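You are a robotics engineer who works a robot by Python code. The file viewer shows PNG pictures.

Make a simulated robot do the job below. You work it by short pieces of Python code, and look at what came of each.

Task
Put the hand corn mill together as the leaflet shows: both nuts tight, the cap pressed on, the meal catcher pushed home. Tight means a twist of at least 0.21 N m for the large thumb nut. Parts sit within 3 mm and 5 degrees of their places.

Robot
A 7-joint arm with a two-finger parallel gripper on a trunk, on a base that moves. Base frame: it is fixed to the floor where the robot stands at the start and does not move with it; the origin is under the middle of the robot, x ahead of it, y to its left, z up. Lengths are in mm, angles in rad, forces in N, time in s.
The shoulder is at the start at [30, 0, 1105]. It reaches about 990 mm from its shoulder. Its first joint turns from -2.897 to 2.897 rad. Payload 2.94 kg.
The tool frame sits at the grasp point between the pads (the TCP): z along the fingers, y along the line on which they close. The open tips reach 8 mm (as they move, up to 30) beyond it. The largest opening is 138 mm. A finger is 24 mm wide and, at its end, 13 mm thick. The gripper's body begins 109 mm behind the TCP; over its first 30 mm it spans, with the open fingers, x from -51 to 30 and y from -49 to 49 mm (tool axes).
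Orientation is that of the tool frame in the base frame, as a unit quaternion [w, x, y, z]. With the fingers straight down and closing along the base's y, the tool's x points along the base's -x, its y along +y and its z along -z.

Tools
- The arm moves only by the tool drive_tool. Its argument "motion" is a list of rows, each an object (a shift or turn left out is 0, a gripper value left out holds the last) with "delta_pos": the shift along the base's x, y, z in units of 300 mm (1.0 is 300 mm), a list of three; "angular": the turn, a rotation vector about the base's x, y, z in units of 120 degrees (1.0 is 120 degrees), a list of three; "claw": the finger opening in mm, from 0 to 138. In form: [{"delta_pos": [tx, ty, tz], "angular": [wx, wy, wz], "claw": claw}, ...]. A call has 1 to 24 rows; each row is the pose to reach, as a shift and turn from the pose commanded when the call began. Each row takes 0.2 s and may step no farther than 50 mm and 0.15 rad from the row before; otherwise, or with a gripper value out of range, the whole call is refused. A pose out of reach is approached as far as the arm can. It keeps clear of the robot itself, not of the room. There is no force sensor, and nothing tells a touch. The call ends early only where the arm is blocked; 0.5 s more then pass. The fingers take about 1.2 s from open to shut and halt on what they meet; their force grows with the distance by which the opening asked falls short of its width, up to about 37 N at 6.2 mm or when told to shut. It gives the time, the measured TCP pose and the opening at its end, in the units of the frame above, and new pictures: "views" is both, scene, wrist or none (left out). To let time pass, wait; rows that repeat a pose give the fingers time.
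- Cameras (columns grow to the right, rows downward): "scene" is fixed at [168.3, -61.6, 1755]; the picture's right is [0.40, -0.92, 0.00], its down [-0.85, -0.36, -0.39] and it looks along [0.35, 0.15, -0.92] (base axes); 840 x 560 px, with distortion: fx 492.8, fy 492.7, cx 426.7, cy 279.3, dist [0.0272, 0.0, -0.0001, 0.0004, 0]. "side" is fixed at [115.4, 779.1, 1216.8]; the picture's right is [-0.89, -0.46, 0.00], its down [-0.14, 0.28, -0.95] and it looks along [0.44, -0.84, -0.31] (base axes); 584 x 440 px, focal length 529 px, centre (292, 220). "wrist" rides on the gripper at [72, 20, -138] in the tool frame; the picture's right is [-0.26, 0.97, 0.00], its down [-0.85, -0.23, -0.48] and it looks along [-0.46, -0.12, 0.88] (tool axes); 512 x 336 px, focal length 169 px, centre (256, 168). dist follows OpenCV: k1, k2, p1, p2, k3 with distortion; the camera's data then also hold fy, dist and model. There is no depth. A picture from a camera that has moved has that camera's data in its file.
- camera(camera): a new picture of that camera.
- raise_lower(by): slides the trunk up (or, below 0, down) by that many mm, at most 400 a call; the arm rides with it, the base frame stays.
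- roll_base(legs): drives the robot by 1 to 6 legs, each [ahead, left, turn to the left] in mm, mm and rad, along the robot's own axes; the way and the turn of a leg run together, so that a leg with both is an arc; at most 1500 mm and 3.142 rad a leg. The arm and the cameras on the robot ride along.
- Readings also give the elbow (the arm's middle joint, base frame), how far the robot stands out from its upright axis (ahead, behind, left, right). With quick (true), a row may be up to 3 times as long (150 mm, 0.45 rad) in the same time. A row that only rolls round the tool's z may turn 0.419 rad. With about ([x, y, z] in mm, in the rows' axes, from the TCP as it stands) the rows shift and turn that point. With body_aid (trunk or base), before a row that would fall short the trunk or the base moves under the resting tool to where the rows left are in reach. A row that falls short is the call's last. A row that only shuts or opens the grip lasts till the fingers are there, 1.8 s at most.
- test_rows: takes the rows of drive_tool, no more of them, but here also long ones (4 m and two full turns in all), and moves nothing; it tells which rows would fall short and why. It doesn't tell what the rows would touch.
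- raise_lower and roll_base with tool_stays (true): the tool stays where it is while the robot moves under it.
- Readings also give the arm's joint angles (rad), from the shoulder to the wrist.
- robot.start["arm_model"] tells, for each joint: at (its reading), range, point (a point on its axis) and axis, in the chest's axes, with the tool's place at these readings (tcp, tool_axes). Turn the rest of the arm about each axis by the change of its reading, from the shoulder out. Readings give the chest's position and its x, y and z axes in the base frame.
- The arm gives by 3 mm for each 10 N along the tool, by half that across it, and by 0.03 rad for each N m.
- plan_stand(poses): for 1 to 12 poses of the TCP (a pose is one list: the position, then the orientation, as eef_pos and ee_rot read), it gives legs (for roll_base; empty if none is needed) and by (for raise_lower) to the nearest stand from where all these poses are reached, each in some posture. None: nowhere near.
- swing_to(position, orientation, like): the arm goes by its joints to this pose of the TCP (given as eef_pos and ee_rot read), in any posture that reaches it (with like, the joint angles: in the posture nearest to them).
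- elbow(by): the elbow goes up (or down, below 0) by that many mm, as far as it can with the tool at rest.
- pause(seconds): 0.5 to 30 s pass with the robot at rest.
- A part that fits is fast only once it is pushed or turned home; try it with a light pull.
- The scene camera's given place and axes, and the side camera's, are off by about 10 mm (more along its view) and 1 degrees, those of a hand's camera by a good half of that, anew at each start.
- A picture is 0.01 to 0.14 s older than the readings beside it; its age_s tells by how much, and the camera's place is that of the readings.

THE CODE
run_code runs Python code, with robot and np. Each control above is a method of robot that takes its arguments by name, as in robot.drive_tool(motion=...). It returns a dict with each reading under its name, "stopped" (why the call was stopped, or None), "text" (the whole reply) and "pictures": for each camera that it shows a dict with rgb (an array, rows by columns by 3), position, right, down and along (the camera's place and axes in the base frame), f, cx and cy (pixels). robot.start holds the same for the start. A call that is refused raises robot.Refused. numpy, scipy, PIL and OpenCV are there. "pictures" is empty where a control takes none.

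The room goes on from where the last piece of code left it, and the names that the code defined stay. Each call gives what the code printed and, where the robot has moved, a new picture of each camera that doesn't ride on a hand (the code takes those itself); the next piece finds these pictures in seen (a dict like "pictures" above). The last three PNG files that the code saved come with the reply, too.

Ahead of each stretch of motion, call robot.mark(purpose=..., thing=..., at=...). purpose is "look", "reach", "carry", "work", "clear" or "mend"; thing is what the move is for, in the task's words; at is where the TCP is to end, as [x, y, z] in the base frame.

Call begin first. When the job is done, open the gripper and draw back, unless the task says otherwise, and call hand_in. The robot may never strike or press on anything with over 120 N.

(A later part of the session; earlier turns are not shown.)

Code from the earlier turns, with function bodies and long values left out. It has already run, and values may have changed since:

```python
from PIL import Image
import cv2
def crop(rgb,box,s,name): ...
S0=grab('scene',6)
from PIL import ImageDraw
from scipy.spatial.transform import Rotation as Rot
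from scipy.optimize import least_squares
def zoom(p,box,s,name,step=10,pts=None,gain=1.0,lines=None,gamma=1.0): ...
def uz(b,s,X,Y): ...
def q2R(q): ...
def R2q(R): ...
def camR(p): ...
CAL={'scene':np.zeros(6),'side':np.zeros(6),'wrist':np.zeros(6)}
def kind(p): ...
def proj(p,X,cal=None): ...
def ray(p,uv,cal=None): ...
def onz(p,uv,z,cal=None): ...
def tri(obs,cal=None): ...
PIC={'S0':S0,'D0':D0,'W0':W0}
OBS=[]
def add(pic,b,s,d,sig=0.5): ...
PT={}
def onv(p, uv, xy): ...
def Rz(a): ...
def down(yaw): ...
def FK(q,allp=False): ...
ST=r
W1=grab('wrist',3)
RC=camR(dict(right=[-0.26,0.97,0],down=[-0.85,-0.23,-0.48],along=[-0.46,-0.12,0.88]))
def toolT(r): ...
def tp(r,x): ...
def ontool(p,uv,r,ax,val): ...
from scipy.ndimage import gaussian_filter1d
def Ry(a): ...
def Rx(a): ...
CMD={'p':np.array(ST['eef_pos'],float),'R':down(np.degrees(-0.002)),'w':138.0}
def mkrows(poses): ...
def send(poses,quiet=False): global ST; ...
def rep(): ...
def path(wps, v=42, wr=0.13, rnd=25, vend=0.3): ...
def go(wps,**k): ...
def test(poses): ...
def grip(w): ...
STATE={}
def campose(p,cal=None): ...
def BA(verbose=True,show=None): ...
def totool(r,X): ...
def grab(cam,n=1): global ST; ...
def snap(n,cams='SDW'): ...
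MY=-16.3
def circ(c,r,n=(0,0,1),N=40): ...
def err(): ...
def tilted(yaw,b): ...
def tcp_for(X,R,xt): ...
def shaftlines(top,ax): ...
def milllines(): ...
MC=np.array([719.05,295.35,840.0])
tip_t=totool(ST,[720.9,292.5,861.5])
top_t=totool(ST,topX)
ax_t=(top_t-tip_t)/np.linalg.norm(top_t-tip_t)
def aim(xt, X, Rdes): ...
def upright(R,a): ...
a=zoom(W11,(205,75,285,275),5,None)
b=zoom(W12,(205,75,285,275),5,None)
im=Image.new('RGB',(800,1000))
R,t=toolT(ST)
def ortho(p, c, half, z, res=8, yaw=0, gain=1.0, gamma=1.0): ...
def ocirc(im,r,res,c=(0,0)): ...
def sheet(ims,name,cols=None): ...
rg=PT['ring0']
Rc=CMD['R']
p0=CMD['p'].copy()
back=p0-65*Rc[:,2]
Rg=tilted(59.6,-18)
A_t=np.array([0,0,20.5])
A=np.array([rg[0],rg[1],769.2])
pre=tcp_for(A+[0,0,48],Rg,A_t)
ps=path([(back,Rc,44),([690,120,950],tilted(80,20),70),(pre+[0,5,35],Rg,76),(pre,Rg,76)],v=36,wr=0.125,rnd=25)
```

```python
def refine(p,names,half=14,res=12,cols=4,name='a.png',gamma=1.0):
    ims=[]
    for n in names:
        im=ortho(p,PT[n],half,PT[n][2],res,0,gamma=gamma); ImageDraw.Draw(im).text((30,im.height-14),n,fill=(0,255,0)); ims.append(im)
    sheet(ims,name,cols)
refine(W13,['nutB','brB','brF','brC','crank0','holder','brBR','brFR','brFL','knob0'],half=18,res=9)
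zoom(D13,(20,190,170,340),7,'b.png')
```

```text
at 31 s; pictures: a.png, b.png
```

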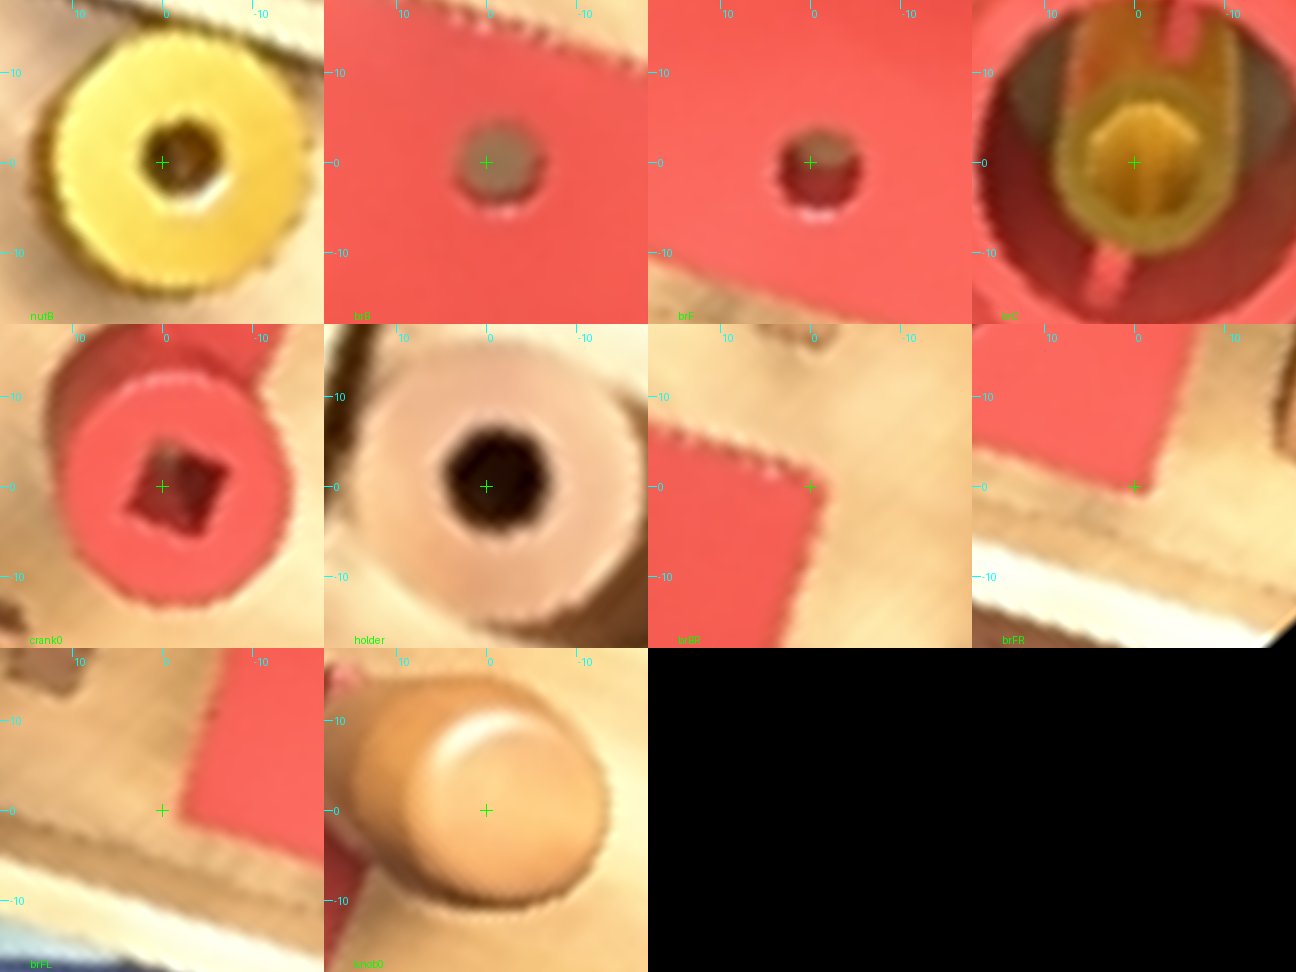

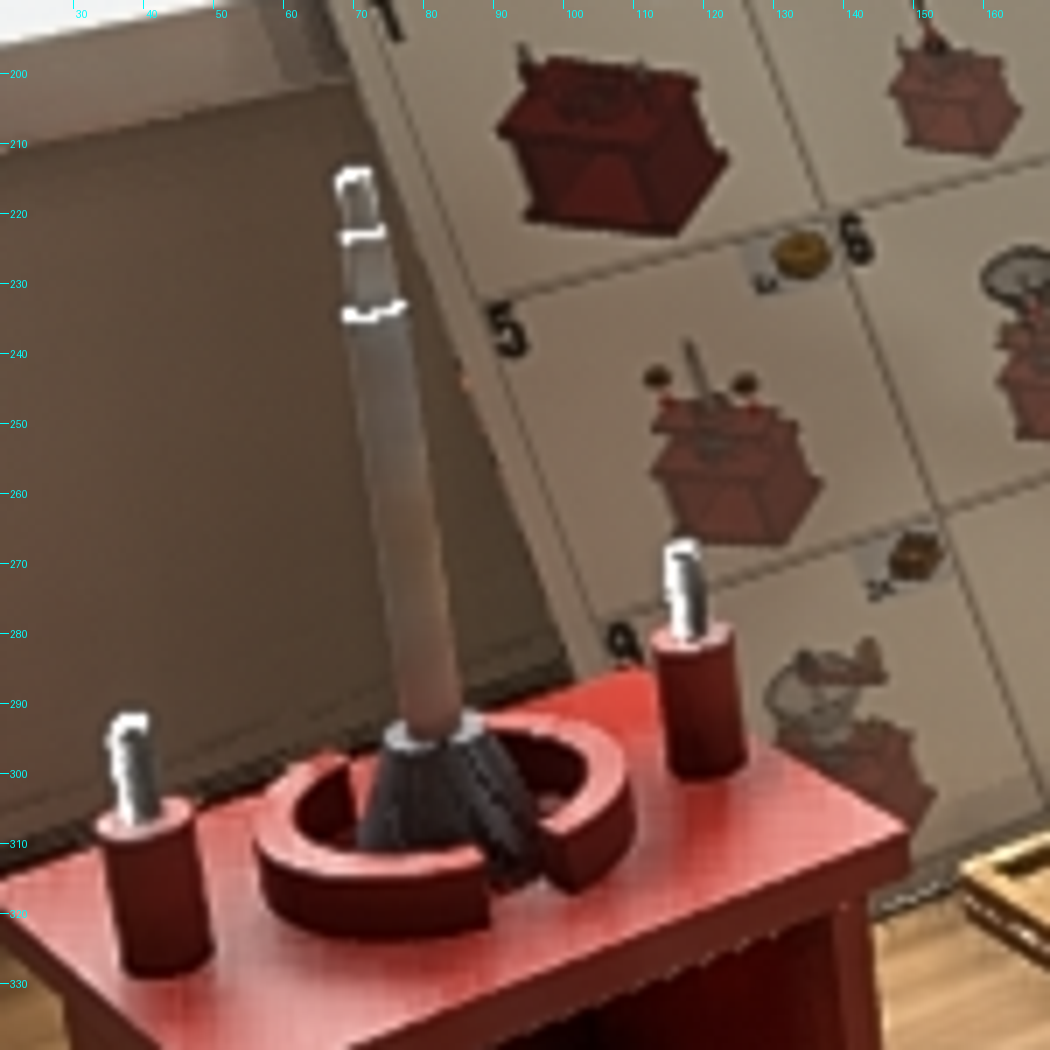

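```python
def addo(pic,d,sig=0.35,yaw=0):
    for n,(du,dv) in d.items(): OBS.append((n,pic,proj(PIC[pic],PT[n]+Rz(yaw)@[du,dv,0]),sig))
addo('W13',dict(nutB=(0.2,-2.2),brB=(-0.2,-1.5),brF=(-0.8,-1.0),brC=(0,-1.2),crank0=(-0.2,-1.6),holder=(0.6,-1.3),brBR=(1.0,-2.3),brFR=(-1.2,-1.7),brFL=(-1.0,-1.9)))
addo('W13',dict(ring0=(2.0,-1.1)),yaw=-30.4)
BA(show=['ring0','nutB','brB','brF','brC','crank0','bush','studL','studR','nutA','cap0'])
rg=PT['ring0']
A=np.array([rg[0],rg[1],rg[2]-8.4])+[0.2,-0.4,0]
p,Rc=aim(A_t,A,Rg)
robot.mark(purpose="reach",thing="ring burr",at=p.tolist())
send(path([(p,Rc,72)],v=20)+[(p,Rc,0)],True); snap(14)
zoom(W14,(170,90,350,230),6,'a.png'); zoom(D14,(200,230,290,320),10,'b.png')
```

```text
scene [-0.6 -4.1 24.3] [-0.72  0.6  -0.42]
side [ 2.1 -2.9 -4. ] [-0.09 -0.06  0.26]
wrist [-1.7 -1.5 -6.7] [-0.21  0.07  0.08]
W0 [ 0.   0.  -0.1] [-0.01  0.11  0.01]
W1 [-0.2  0.4  0.1] [-0.18  0.03  0.03]
W2 [0.2 0.3 0. ] [-0.05  0.01 -0.01]
W4 [-0.3 -0.2 -0.2] [ 0.07 -0.08 -0.04]
W5 [-0.1 -0.1 -0.1] [ 0.05 -0.03 -0.01]
W9 [-0.2 -0.2 -0. ] [ 0.07 -0.08 -0.02]
W6 [ 0.  -0.2 -0.1] [0.05 0.   0.02]
W7 [-0.  -0.2 -0.1] [ 0.03 -0.    0.  ]
W13 [0.6 0.2 0.4] [-0.1   0.04  0.03]
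brB [559.2 -38.3 753.1] [0.6 0.6 0.9] []
brC [501.4 -20.4 773.9] [0.6 0.6 1. ] []
brF [444.1  -2.7 753.2] [0.6 0.6 0.8] []
bush [719.1 295.2 840.1] [0.6 0.6 0.9] []
cap0 [ 576.1 -236.6  762. ] [1.  1.3 1.5] []
crank0 [493.3 -76.2 761.6] [0.6 0.7 1. ] []
nutA [ 392.2 -147.6  760.6] [0.8 0.9 1. ] []
nutB [ 636.3 -112.9  760.5] [0.7 0.7 1. ] []
ring0 [642.2 -20.5 777.6] [0.6 0.6 1.2] []
studL [735.7 352.7 893.5] [0.6 0.7 0.8] []
studR [702.1 237.6 893.4] [0.5 0.5 0.8] []
tFL [682.6 383.8 840.2] [0.6 0.7 0.9] [('S0', [-0.1, -0.8])]
f0R [('D0', [-1.3, -0.2])]
f1Pp [('W1', [-1.6, 0.6])]
f1Mm [('D1', [0.9, 0.0])]
t 33.1 pos [646.5 -15.  789.5] err [ 1.9  0.7 -0. ] rot err deg [0.06 0.24 0.  ] w 56.7 q [0.22, 0.883, -0.152, 1.62, -0.283, 0.735, -1.143]
at 33 s; pictures: scene, side, a.png, b.png
```

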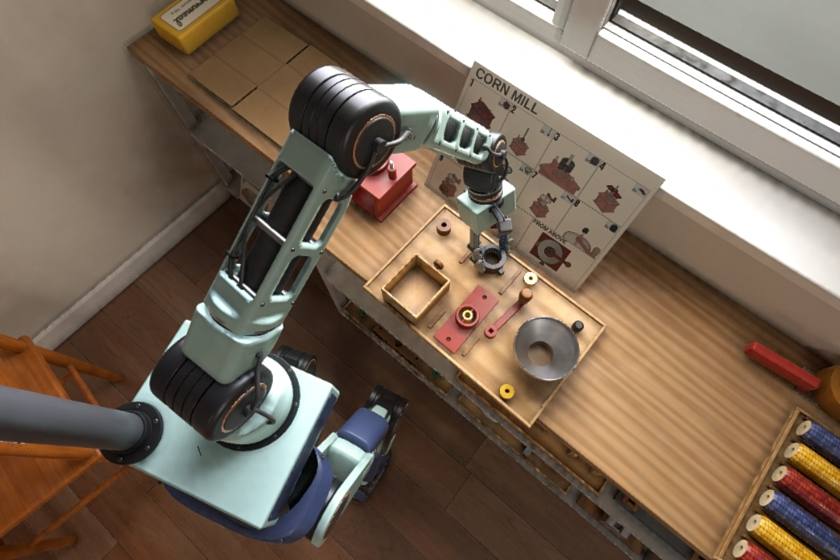

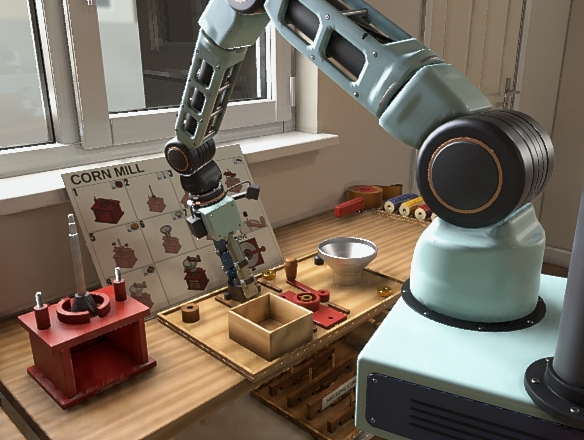

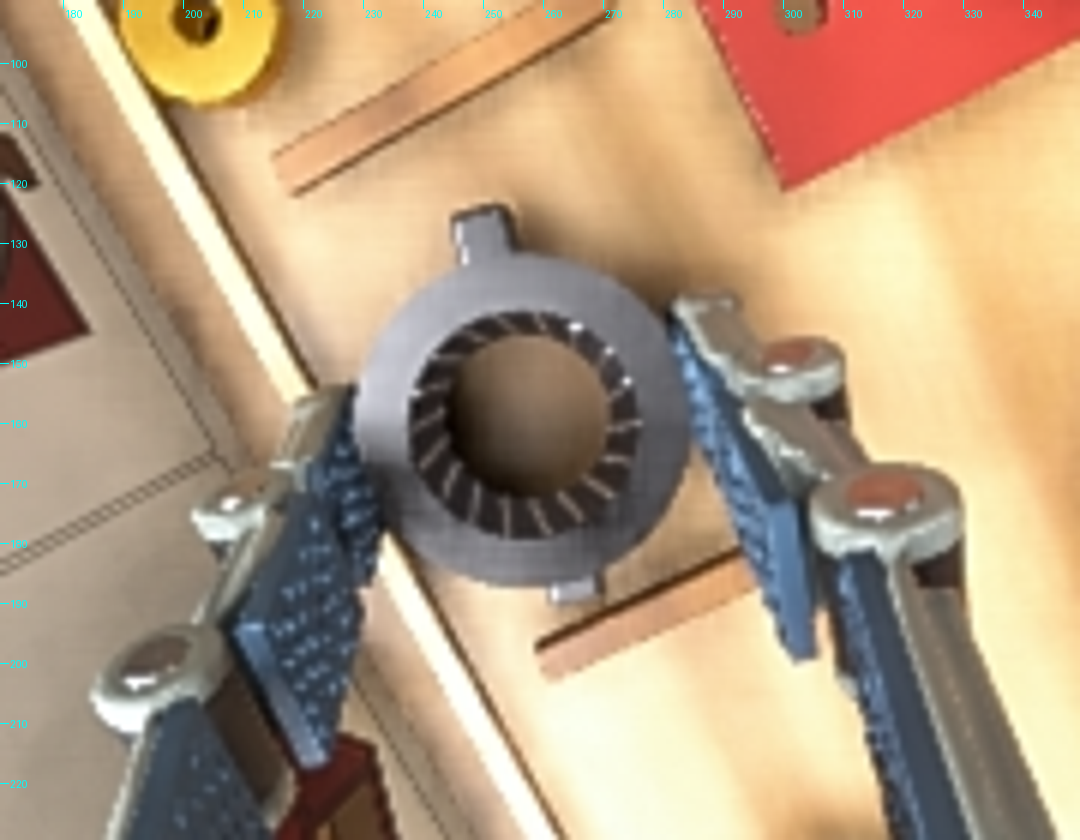

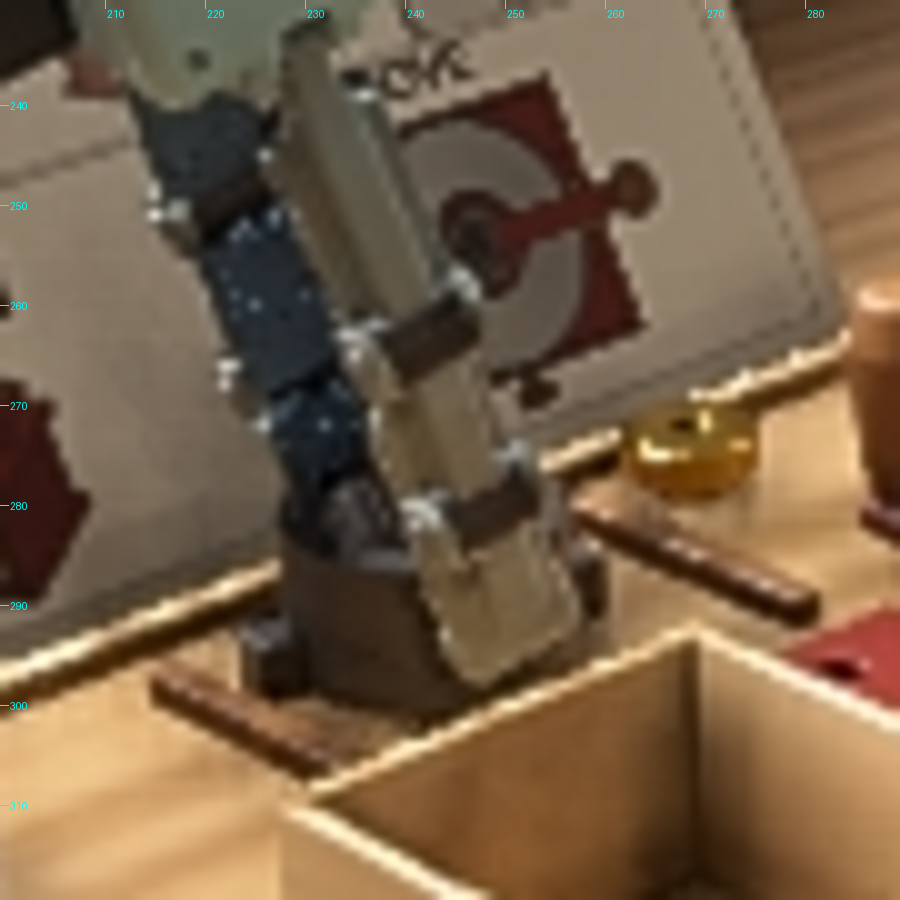

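```python
def fitcirc(p,c,z,r,yaw=0,sign=None,win=2.5,angs=None,ch=None,verbose=True):
    # fit a circle's centre on plane z from the strongest radial edge near radius r
    c=np.array(c[:2],float); img=p['rgb'].astype(np.float32)
    if ch is not None: img=(img@np.array(ch,np.float32))[...,None]
    th=np.radians(np.arange(0,360,5) if angs is None else np.array(angs))
    for it in range(3):
        rr=np.arange(r-win,r+win+.01,0.1)
        X=np.stack([c[0]+rr[None]*np.cos(th)[:,None],c[1]+rr[None]*np.sin(th)[:,None],np.full((len(th),len(rr)),z)],-1)
        uv=proj(p,X).astype(np.float32); v=cv2.remap(img,uv[...,0],uv[...,1],cv2.INTER_CUBIC).reshape(len(th),len(rr),-1)
        g=np.gradient(gaussian_filter1d(v,2,axis=1),axis=1)
        m=np.linalg.norm(g,axis=2) if sign is None else sign*g.sum(2)
        k=m.argmax(1); re=rr[k]; w=np.sqrt(np.clip(m.max(1),0,None)); w=w/w.mean()*((k>0)&(k<len(rr)-1))
        s=least_squares(lambda x:w*(re-x[2]-x[0]*np.cos(th)-x[1]*np.sin(th)),[0,0,r],loss='cauchy',f_scale=0.3)
        c=c+s.x[:2]; r=s.x[2]
    if verbose: print('circle',c.round(2),'r',round(r,2),'rms',np.median(np.abs(s.fun)).round(2))
    return np.array([c[0],c[1],z]),r
c,r=fitcirc(W14,rg,777.6,19.7); c2,r2=fitcirc(W14,rg,777.6,29)
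ring_t=totool(ST,(c+c2)/2); up_t=np.array([0,0,1.])@toolT(ST)[0]; print(ring_t,up_t)
o14=ortho(W14,c,45,759,6,-30.4)
p0=CMD['p'].copy(); Rm=tilted(MY,-18)
hov=tcp_for([MC[0],MC[1],1040],Rm,ring_t)
robot.mark(purpose="carry",thing="ring burr",at=hov.tolist())
send(path([(p0+[0,0,40],None,0)],v=14,vend=0.6))
assert ST['gripper_width']>54
ps=path([(p0+[10,30,130],tilted(45,-18),0),([hov[0]-12,hov[1]-75,hov[2]+2],tilted(-5,-18),0),(hov,Rm,0)],v=28,wr=0.11,rnd=30); print(len(ps)); test(ps)
send(ps,True); snap(15)
X=tp(ST,ring_t); print(X)
zoom(W15,(190,100,330,220),8,'a.png',lines=[proj(W15,l) for l in [circ(X,29),circ(X,19.7),circ(MC+[0,0,154.5],3.3)]]); zoom(D15,(0,120,170,340),5,'b.png'); o14.save('c.png')
```

```text
circle [643.06 -20.37] r 19.92 rms 0.16
circle [642.99 -20.55] r 29.22 rms 0.19
[ 2.49124156  0.1953886  13.31387589] [ 0.30779694  0.00328865 -0.95144639]
t 34.6 pos [646.7 -15.4 830.1] err [2.1 0.3 0.6] rot err deg [0.12 0.14 0.01] w 56.7 q [0.204, 0.803, -0.171, 1.635, -0.255, 0.791, -1.182]
18
every row is in reach
t 38.7 pos [ 726.5  291.7 1053.1] err [ 1.3 -1.6  1.2] rot err deg [-0.05 -0.1  -0.1 ] w 56.7 q [-0.178, 0.778, -0.236, 0.977, 0.248, 1.702, 0.265]
[ 720.35539559  293.70771797 1041.19551943]
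at 39 s; pictures: scene, side, a.png, b.png, c.png
```

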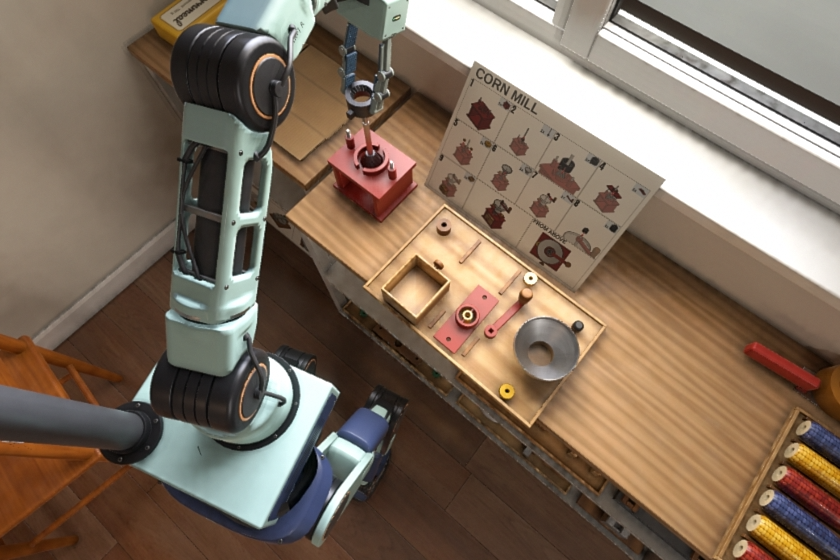

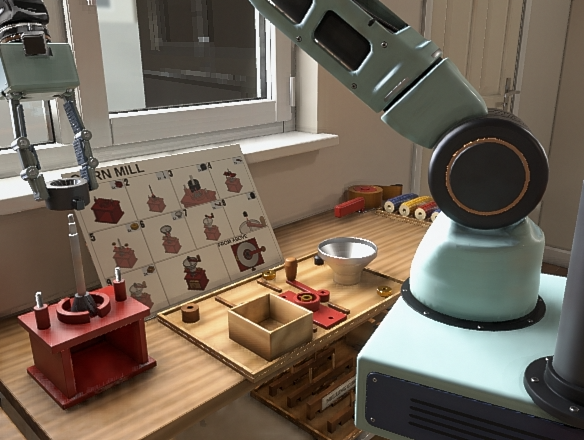

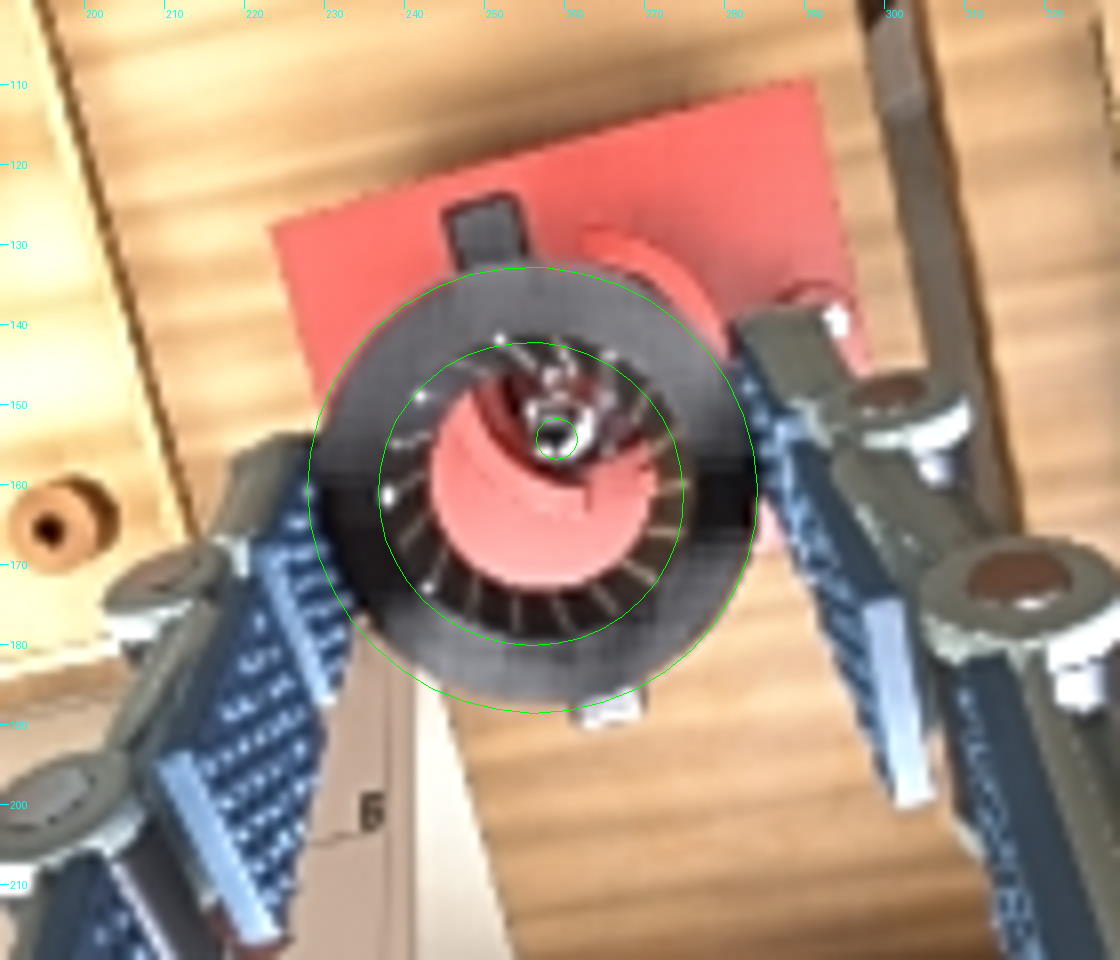

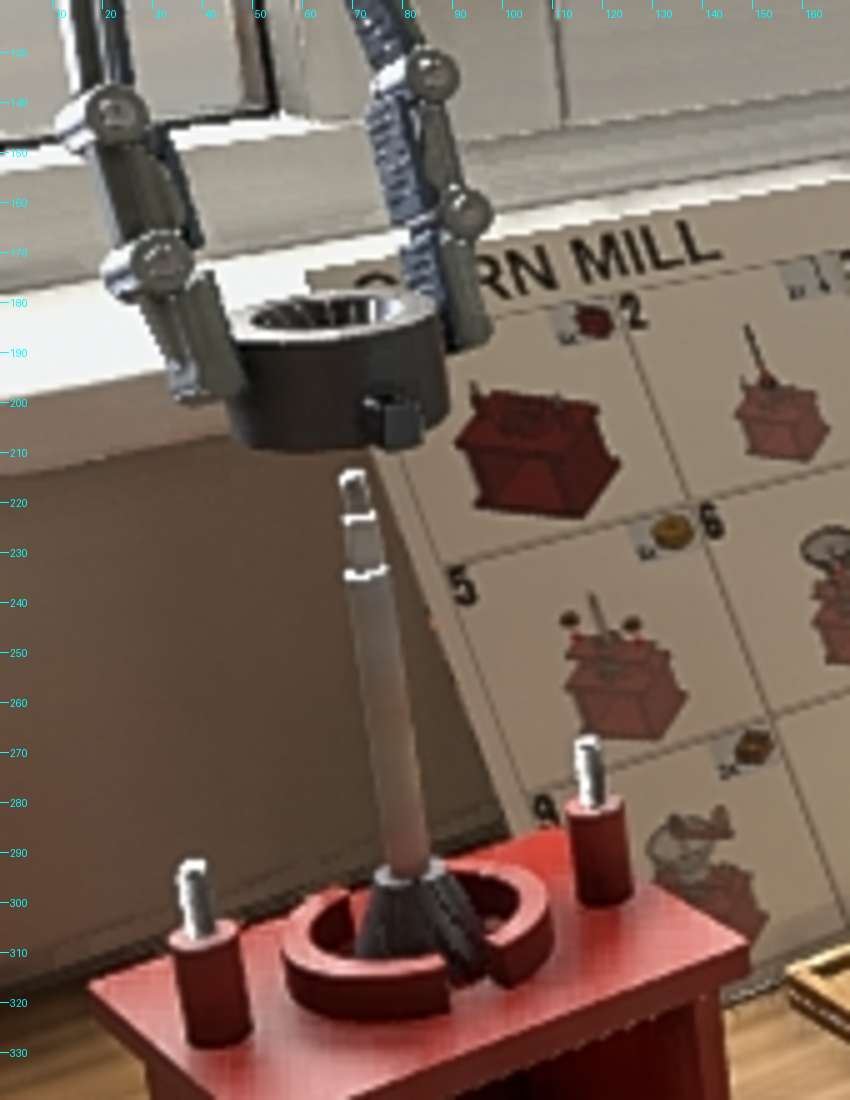

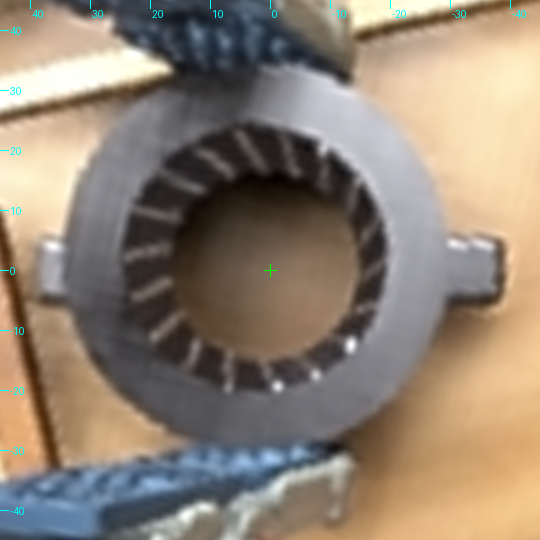

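```python
for k in PIC:
    if k[0]=='W' and 'st' in PIC[k]:
        p=PIC[k]; R,t=toolT(p['st']); print(k,((p['position']-t)@R).round(2),np.degrees(Rot.from_matrix((R.T@camR(p))@RC.T).as_rotvec()).round(2))
def ringlines(X,up,xd):
    yd=np.cross(up,xd)
    L=[circ(X,29,up),circ(X,19.8,up),circ(X-32*up,29,up)]
    for s in (1,-1):
        L.append(np.array([X-19*up+s*a*xd+b*yd for a,b in[(29,5),(38,5),(38,-5),(29,-5)]]))
        L.append(np.array([X-h*up+s*38*xd+b*yd for h,b in[(19,5),(32,5),(32,-5),(19,-5)]]))
    return L
R,t=toolT(ST); L=ringlines(tp(ST,ring_t),R@up_t,Rz(MY)[:,0])
zoom(D15,(25,160,110,230),12,'a.png',lines=[proj(D15,l) for l in L],gain=1.5)
zoom(S15,(335,70,400,135),12,'b.png',lines=[proj(S15,l) for l in L])
sheet([zoom(W14,(220,115,295,200),8,None),zoom(W15,(220,115,295,200),8,None)],'c.png')
```

```text
at 39 s; pictures: a.png, b.png, c.png
```

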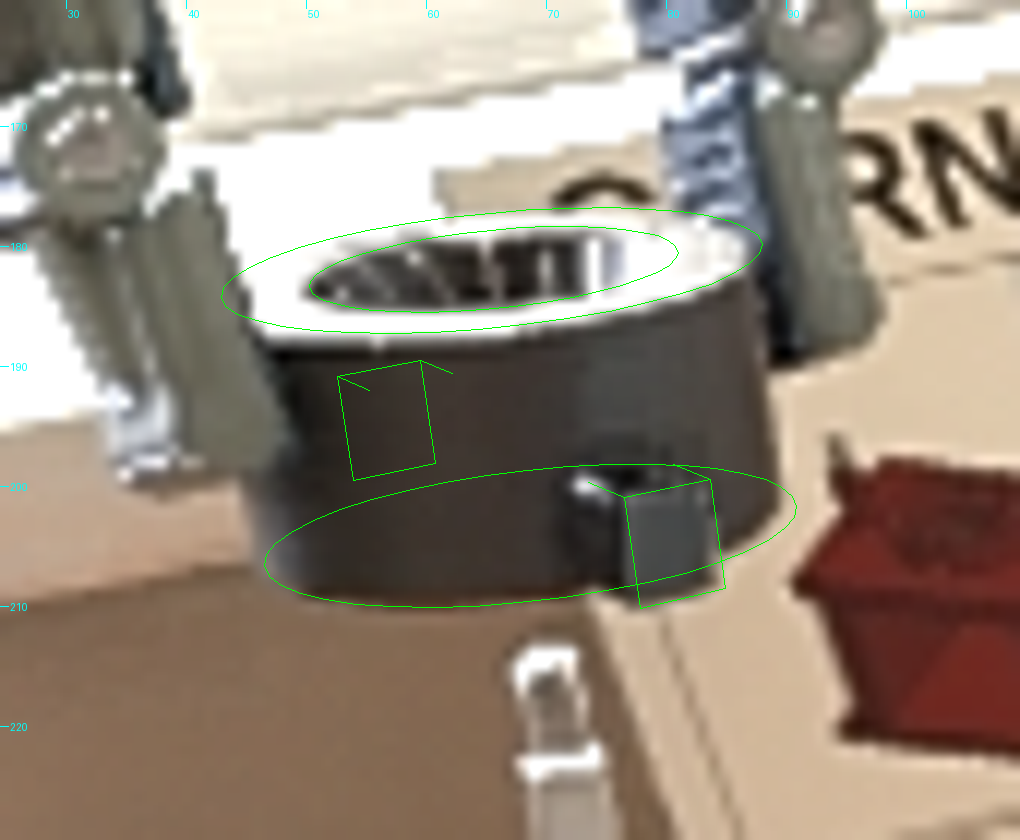

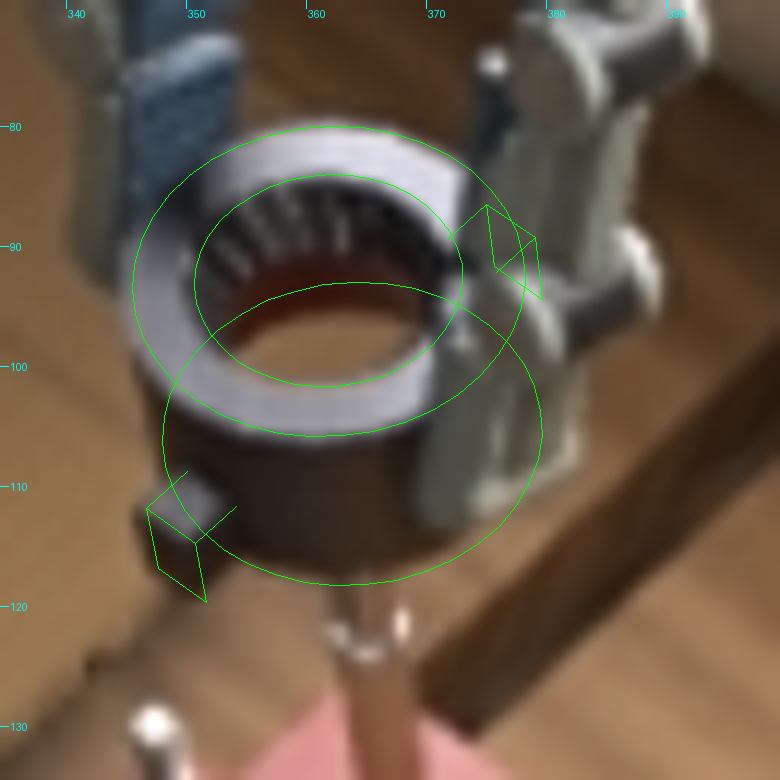

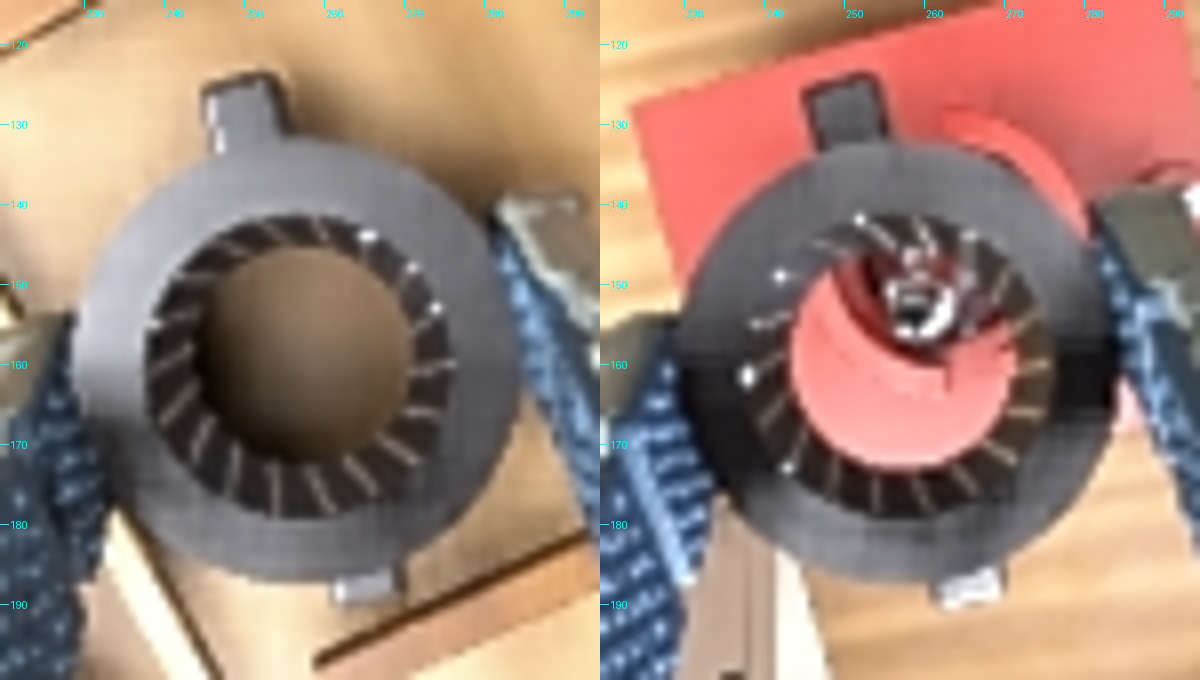

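```python
Ms=[]
for n in STATE:
    if 'W%d'%n in PIC:
        p=PIC['W%d'%n]; R,t=toolT(STATE[n]); m=(p['position']-t)@R; Rm_=R.T@camR(p); Ms.append((m,Rm_)); print(n,m.round(2),np.degrees(Rot.from_matrix(Rm_@RC.T).as_rotvec()).round(2))
MT=np.median([m for m,_ in Ms],0); MR=Rot.from_matrix([r for _,r in Ms]).mean().as_matrix(); print(MT)
def wtool(p):
    # tool pose as implied by a wrist picture's (corrected) camera pose
    R=camR(p)@MR.T; t=np.array(p['position'])-R@MT
    if p.get('id') in CAL:
        Rc_,tc_=campose(p); q=dict(p); q.pop('id'); R0_,t0_=campose(q); dR=Rc_@R0_.T; return dR@R, dR@(t-t0_)+tc_
    return R,t
def wt(p,X): R,t=wtool(p); return (np.array(X)-t)@R
def wp(p,x): R,t=wtool(p); return np.array(x)@R.T+t
ring_t=wt(W14,(c+c2)/2); up_t=np.array([0,0,1.])@wtool(W14)[0]; print(ring_t,wp(W15,ring_t))
def aimw(p,xt,X,Rdes=None):
    R,t=wtool(p); Rdes=R if Rdes is None else Rdes
    return np.array(X,float)-Rdes@xt-(t-CMD['p']),Rdes@R.T@CMD['R']
p,Rc=aimw(W15,ring_t,[MC[0],MC[1],855.5+32+7],Rm)
robot.mark(purpose="carry",thing="ring burr",at=p.tolist())
send(path([(p,Rc,0)],v=24,vend=0.2),True); snap(16)
X=wp(W16,ring_t); print(X)
L=ringlines(X,wtool(W16)[0]@up_t,Rz(MY)[:,0])+milllines()
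zoom(W16,(170,70,350,240),6,'a.png',lines=[proj(W16,l) for l in L]); zoom(D16,(20,190,170,340),7,'b.png')
```

```text
2 [  73.07   19.57 -136.86] [0.08 0.04 0.15]
3 [  73.41   18.44 -136.73] [ 0.05 -0.03  0.2 ]
4 [  71.52   19.88 -137.73] [-0.03  0.08  0.25]
5 [  71.52   19.88 -137.73] [-0.03  0.08  0.25]
6 [  72.44   19.05 -137.48] [ 0.05 -0.09  0.09]
7 [  71.95   20.67 -136.75] [0.27 0.02 0.28]
8 [  72.38   20.16 -138.67] [0.18 0.16 0.23]
9 [  71.62   19.75 -136.55] [0.08 0.06 0.13]
10 [  73.94   18.98 -138.14] [0.07 0.09 0.27]
11 [  72.5    18.98 -137.95] [-0.    0.18  0.13]
12 [  71.39   18.97 -138.28] [0.13 0.19 0.16]
13 [  73.06   18.9  -138.52] [0.13 0.12 0.09]
14 [  73.14   19.81 -138.44] [0.1  0.05 0.18]
15 [  72.93   20.68 -137.13] [0.11 0.18 0.15]
[  72.47371917   19.66013889 -137.72925976]
[ 1.9091632   0.0751564  14.07212906] [ 720.06476409  294.70124433 1039.83965792]
t 40.9 pos [724.9 292.8 906.4] err [ 0.7 -1.2 -0.2] rot err deg [-0.07 -0.1  -0.05] w 56.7 q [-0.195, 0.901, -0.236, 1.185, 0.281, 1.382, 0.209]
[717.99456765 297.21957876 893.45860222]
at 41 s; pictures: scene, side, a.png, b.png
```

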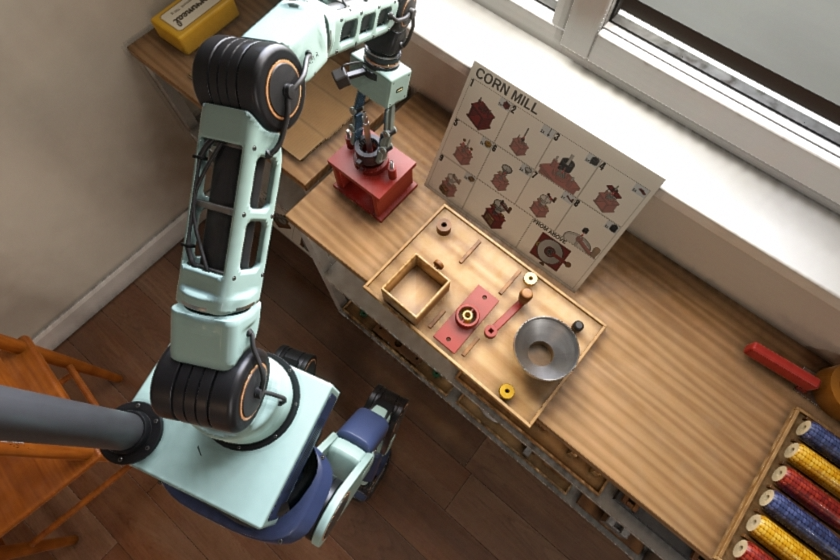

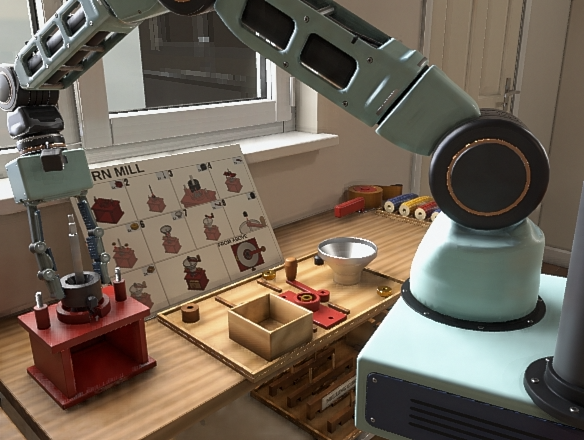

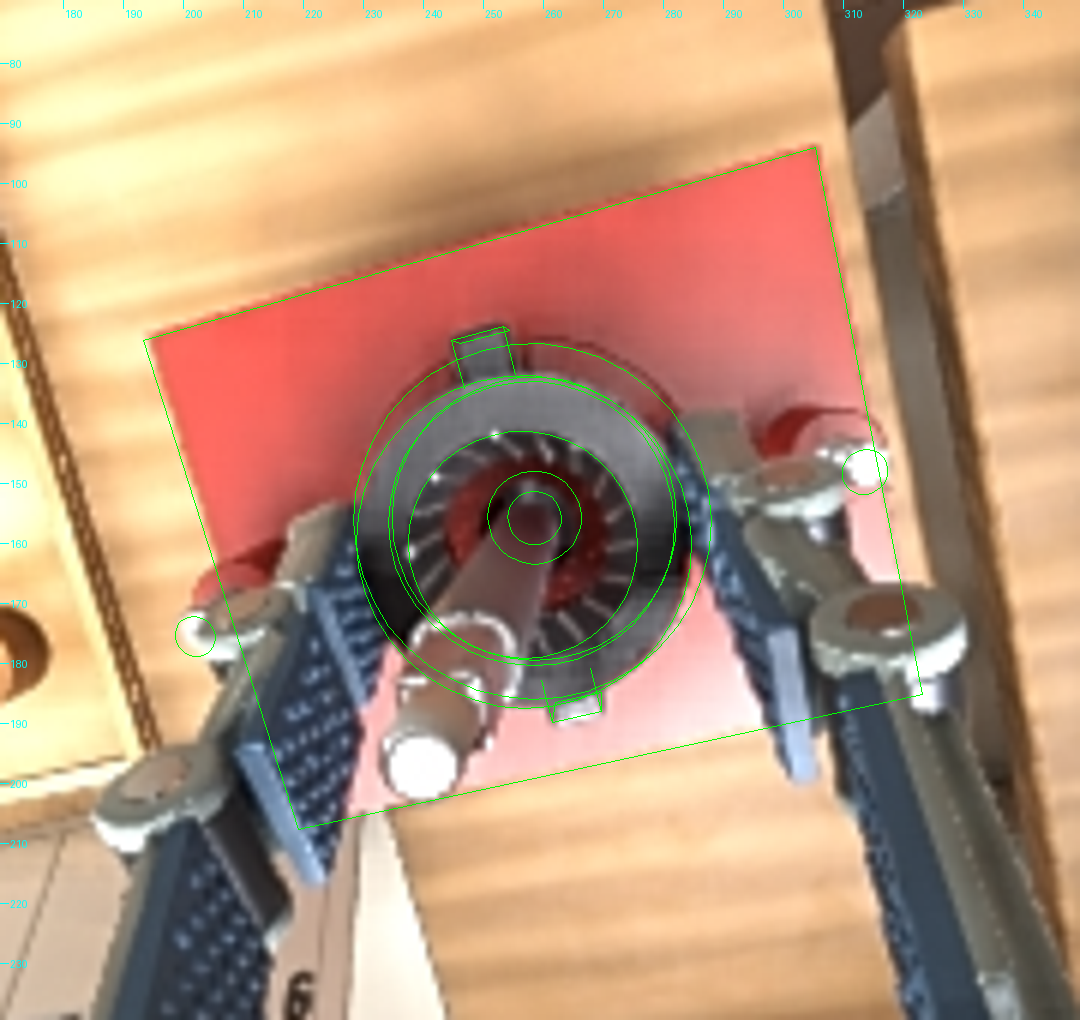

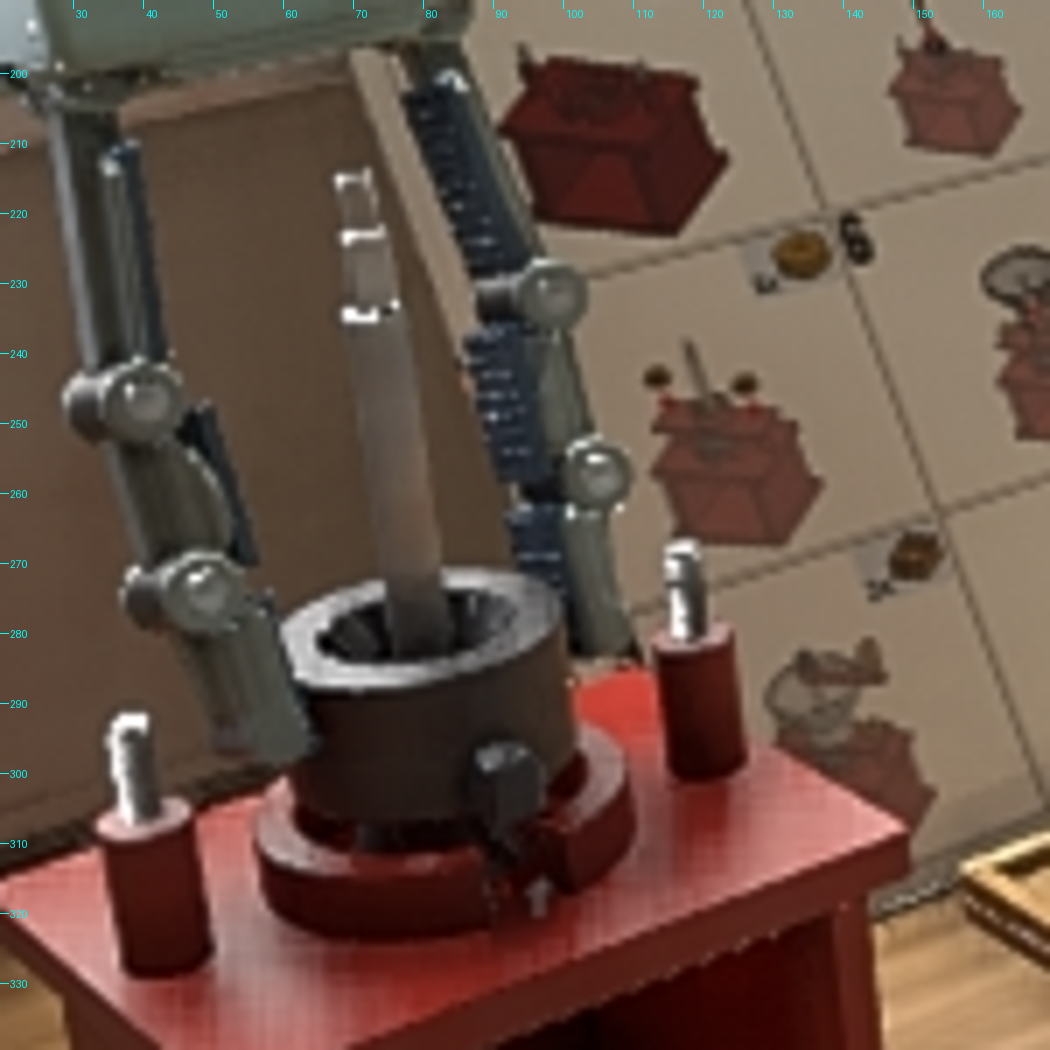

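```python
UM=Rz(MY)[:,0]; VM=Rz(MY)[:,1]; ZZ=np.array([0,0,1.])
def mill(u,v,z=0): return MC+u*UM+v*VM+z*ZZ
def edge_obs(p,A,B,n=24,win=2.5,thr=6,ch=None):
    # edge points along the projected segment A-B: returns 3D point, pixel, normal
    out=[]; img=p['rgb'].astype(np.float32)
    img=np.log(img+20)*100
    if ch is not None: img=(img@np.array(ch,np.float32))[...,None]
    for s in np.linspace(0.04,0.96,n):
        X=A+(B-A)*s; a=proj(p,X); d=proj(p,X+(B-A)*0.01)-a; d/=np.linalg.norm(d); nn=np.array([-d[1],d[0]])
        if not(4<a[0]<img.shape[1]-5 and 4<a[1]<img.shape[0]-5): continue
        rr=np.arange(-win,win+.01,0.1); uv=(a+rr[None,:,None]*nn+np.array([-1,0,1])[:,None,None]*d).astype(np.float32)
        v=cv2.remap(p['rgb'].astype(np.float32),uv[...,0],uv[...,1],cv2.INTER_CUBIC).mean(0)
        if ch is not None: v=(v@np.array(ch,float))[:,None]
        g=np.linalg.norm(np.gradient(gaussian_filter1d(v,3,axis=0),axis=0),axis=1)*10; k=g.argmax()
        if g[k]>thr and 1<k<len(rr)-2: out.append((X,a+rr[k]*nn,nn))
    return out
def locate(k,edges=(),pts=(),sig=(0.7,0.002),show=True,ch=None):
    p=PIC[k]; p['id']=k; CAL.setdefault(k,np.zeros(6))
    for it in range(2):
        E=[e for A,B in edges for e in edge_obs(p,A,B,ch=ch)]
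        def f(x):
            cal=dict(CAL); cal[k]=x; r=[x/np.repeat(sig,3)]
            if E: r.append(((proj(p,[e[0] for e in E],cal)-[e[1] for e in E])*[e[2] for e in E]).sum(1)/0.5)
            for X,uv in pts: r.append((proj(p,X,cal)-uv)/0.3)
            return np.concatenate(r)
        s=least_squares(f,CAL[k],loss='cauchy',f_scale=1.0,x_scale=np.repeat(sig,3)); CAL[k]=s.x
    print(k,'pose fix',s.x[:3].round(2),np.degrees(s.x[3:]).round(2),'n',len(E),'med res px',np.median(np.abs(s.fun[6:6+len(E)])*0.5).round(2) if E else '', (s.fun[6+len(E):]*0.3).round(2))
    return E
EF=(mill(-60,75),mill(-60,-75)); EB=(mill(60,75),mill(60,-75)); EL=(mill(-60,75),mill(60,75)); ER=(mill(-60,-75),mill(60,-75))
MC=np.array([719.0,295.2,840.1])
EF=(mill(-60,75),mill(-60,-75)); EB=(mill(60,75),mill(60,-75)); EL=(mill(-60,75),mill(60,75)); ER=(mill(-60,-75),mill(60,-75))
E=locate('W16',[EF,EB,(mill(-60,75),mill(-10,75)),(mill(-60,-75),mill(-15,-75))],[(mill(0,60,53.3),uz((170,70),6,865,468))],ch=(1,-1.3,0))
X=wp(W16,ring_t); up=wtool(W16)[0]@up_t; print('ring top',X,'bottom',X-32*up,'MC',MC)
L=ringlines(X,up,Rz(MY)[:,0])+milllines()
zoom(W16,(170,70,350,240),6,'a.png',lines=[proj(W16,l) for l in L],pts=[e[1] for e in E])
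zoom(D16,(50,260,120,330),14,'b.png',lines=[proj(D16,l) for l in L],gain=1.5)
```

```text
W16 pose fix [-0.33  1.04 -0.04] [-0.06 -0.08 -0.09] n 92 med res px 0.09 [ 0.49 -0.41]
ring top [718.72168778 296.12533428 893.76933391] bottom [718.71887509 295.98658594 861.76963484] MC [719.  295.2 840.1]
at 41 s; pictures: a.png, b.png
```

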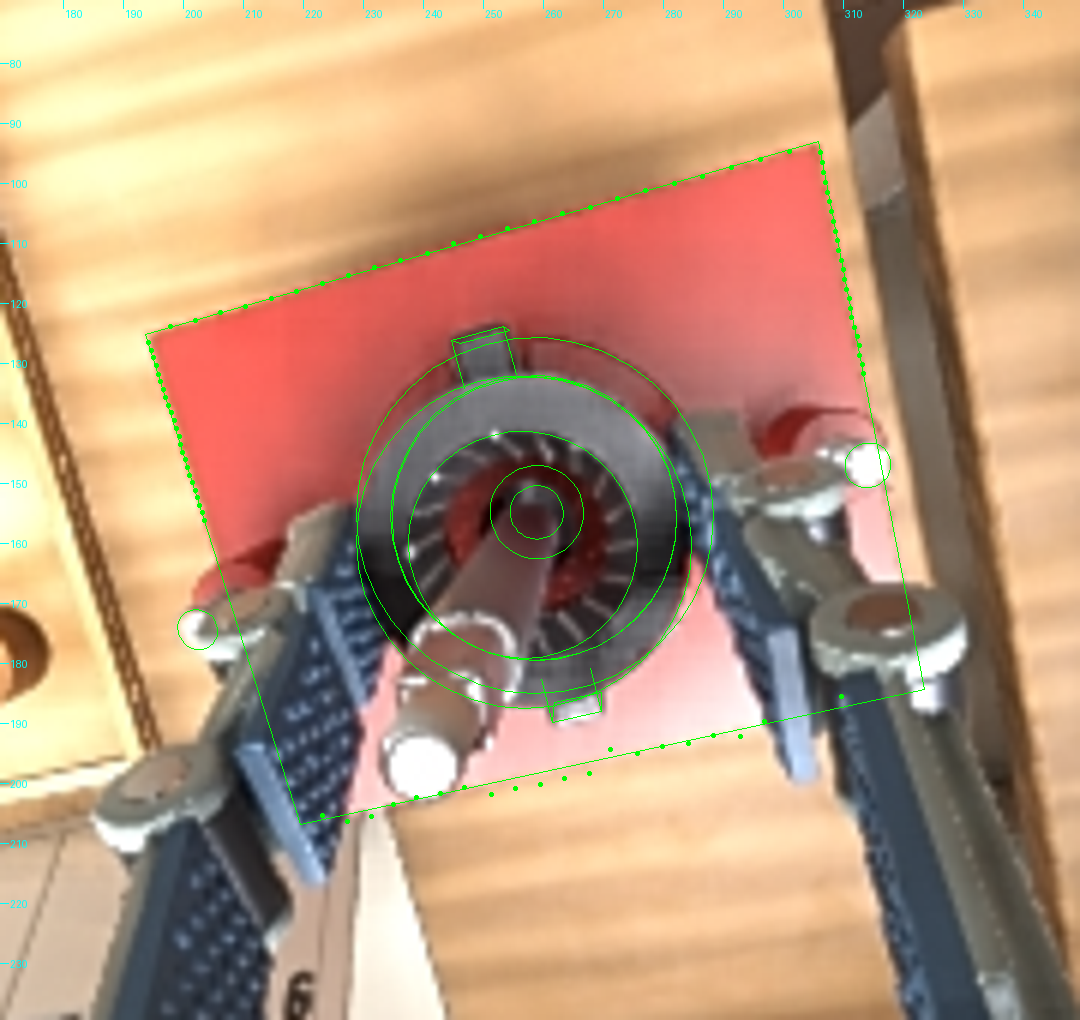

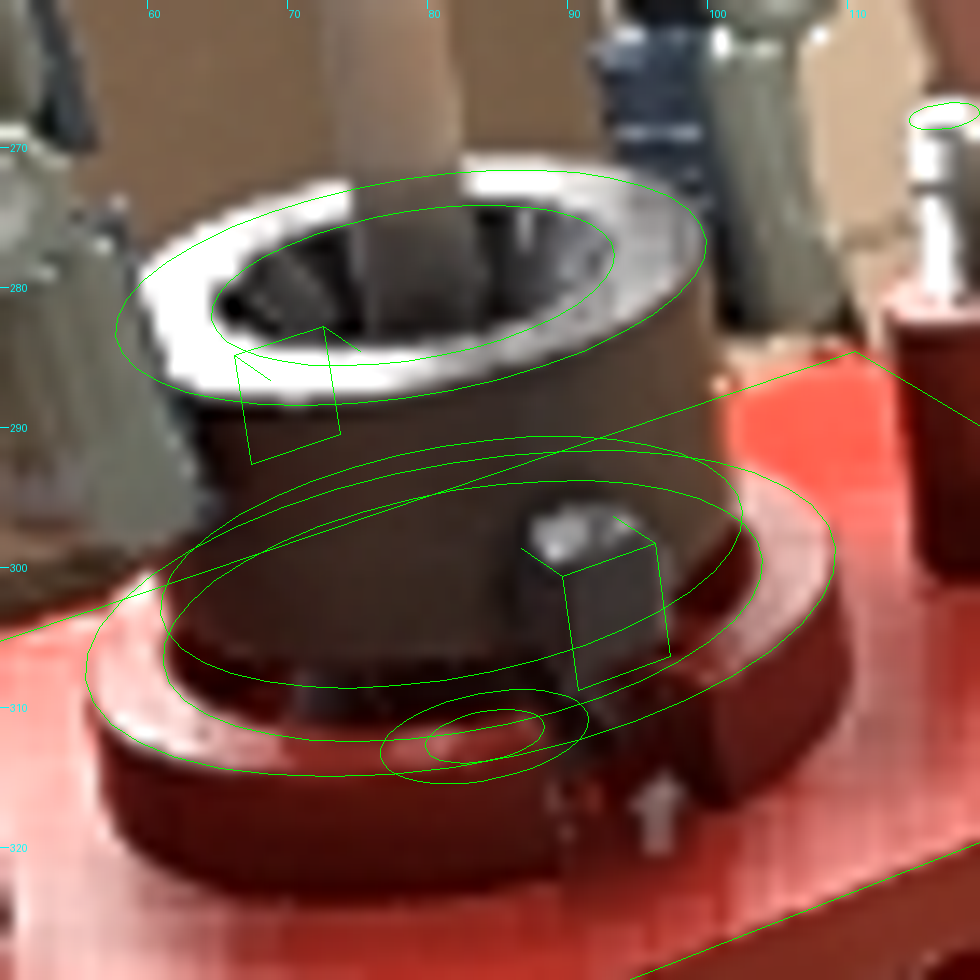

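```python
p0=CMD['p'].copy(); Rc=CMD['R']; e0=err()
d=np.array([0.3,-0.8,0])
send([(p0+d+[0,0,-z],Rc,0) for z in (2,4.5,7,9.5,12)])
if err()[2]-e0[2]<1.8:
    send([(p0+d+[0,0,-z],Rc,0) for z in (15,17.3)],True)
snap(17)
X=wp(W17,ring_t); print(X)
sheet([zoom(W16,(220,115,295,200),8,None),zoom(W17,(220,115,295,200),8,None)],'a.png')
zoom(D17,(40,260,130,335),12,'b.png',gain=1.5)
```

```text
t 42.2 pos [724.8 293.  893.5] err [ 0.3 -0.2 -1.1] rot err deg [-0.07 -0.1  -0.05] w 56.7 q [-0.194, 0.92, -0.232, 1.185, 0.283, 1.363, 0.206]
t 43.0 pos [725.9 292.2 889.8] err [ 1.4 -1.   0.5] rot err deg [-0.07 -0.1  -0.05] w 56.7 q [-0.192, 0.927, -0.23, 1.187, 0.284, 1.356, 0.204]
[718.95803855 294.13990644 875.95655989]
at 43 s; pictures: scene, side, a.png, b.png
```

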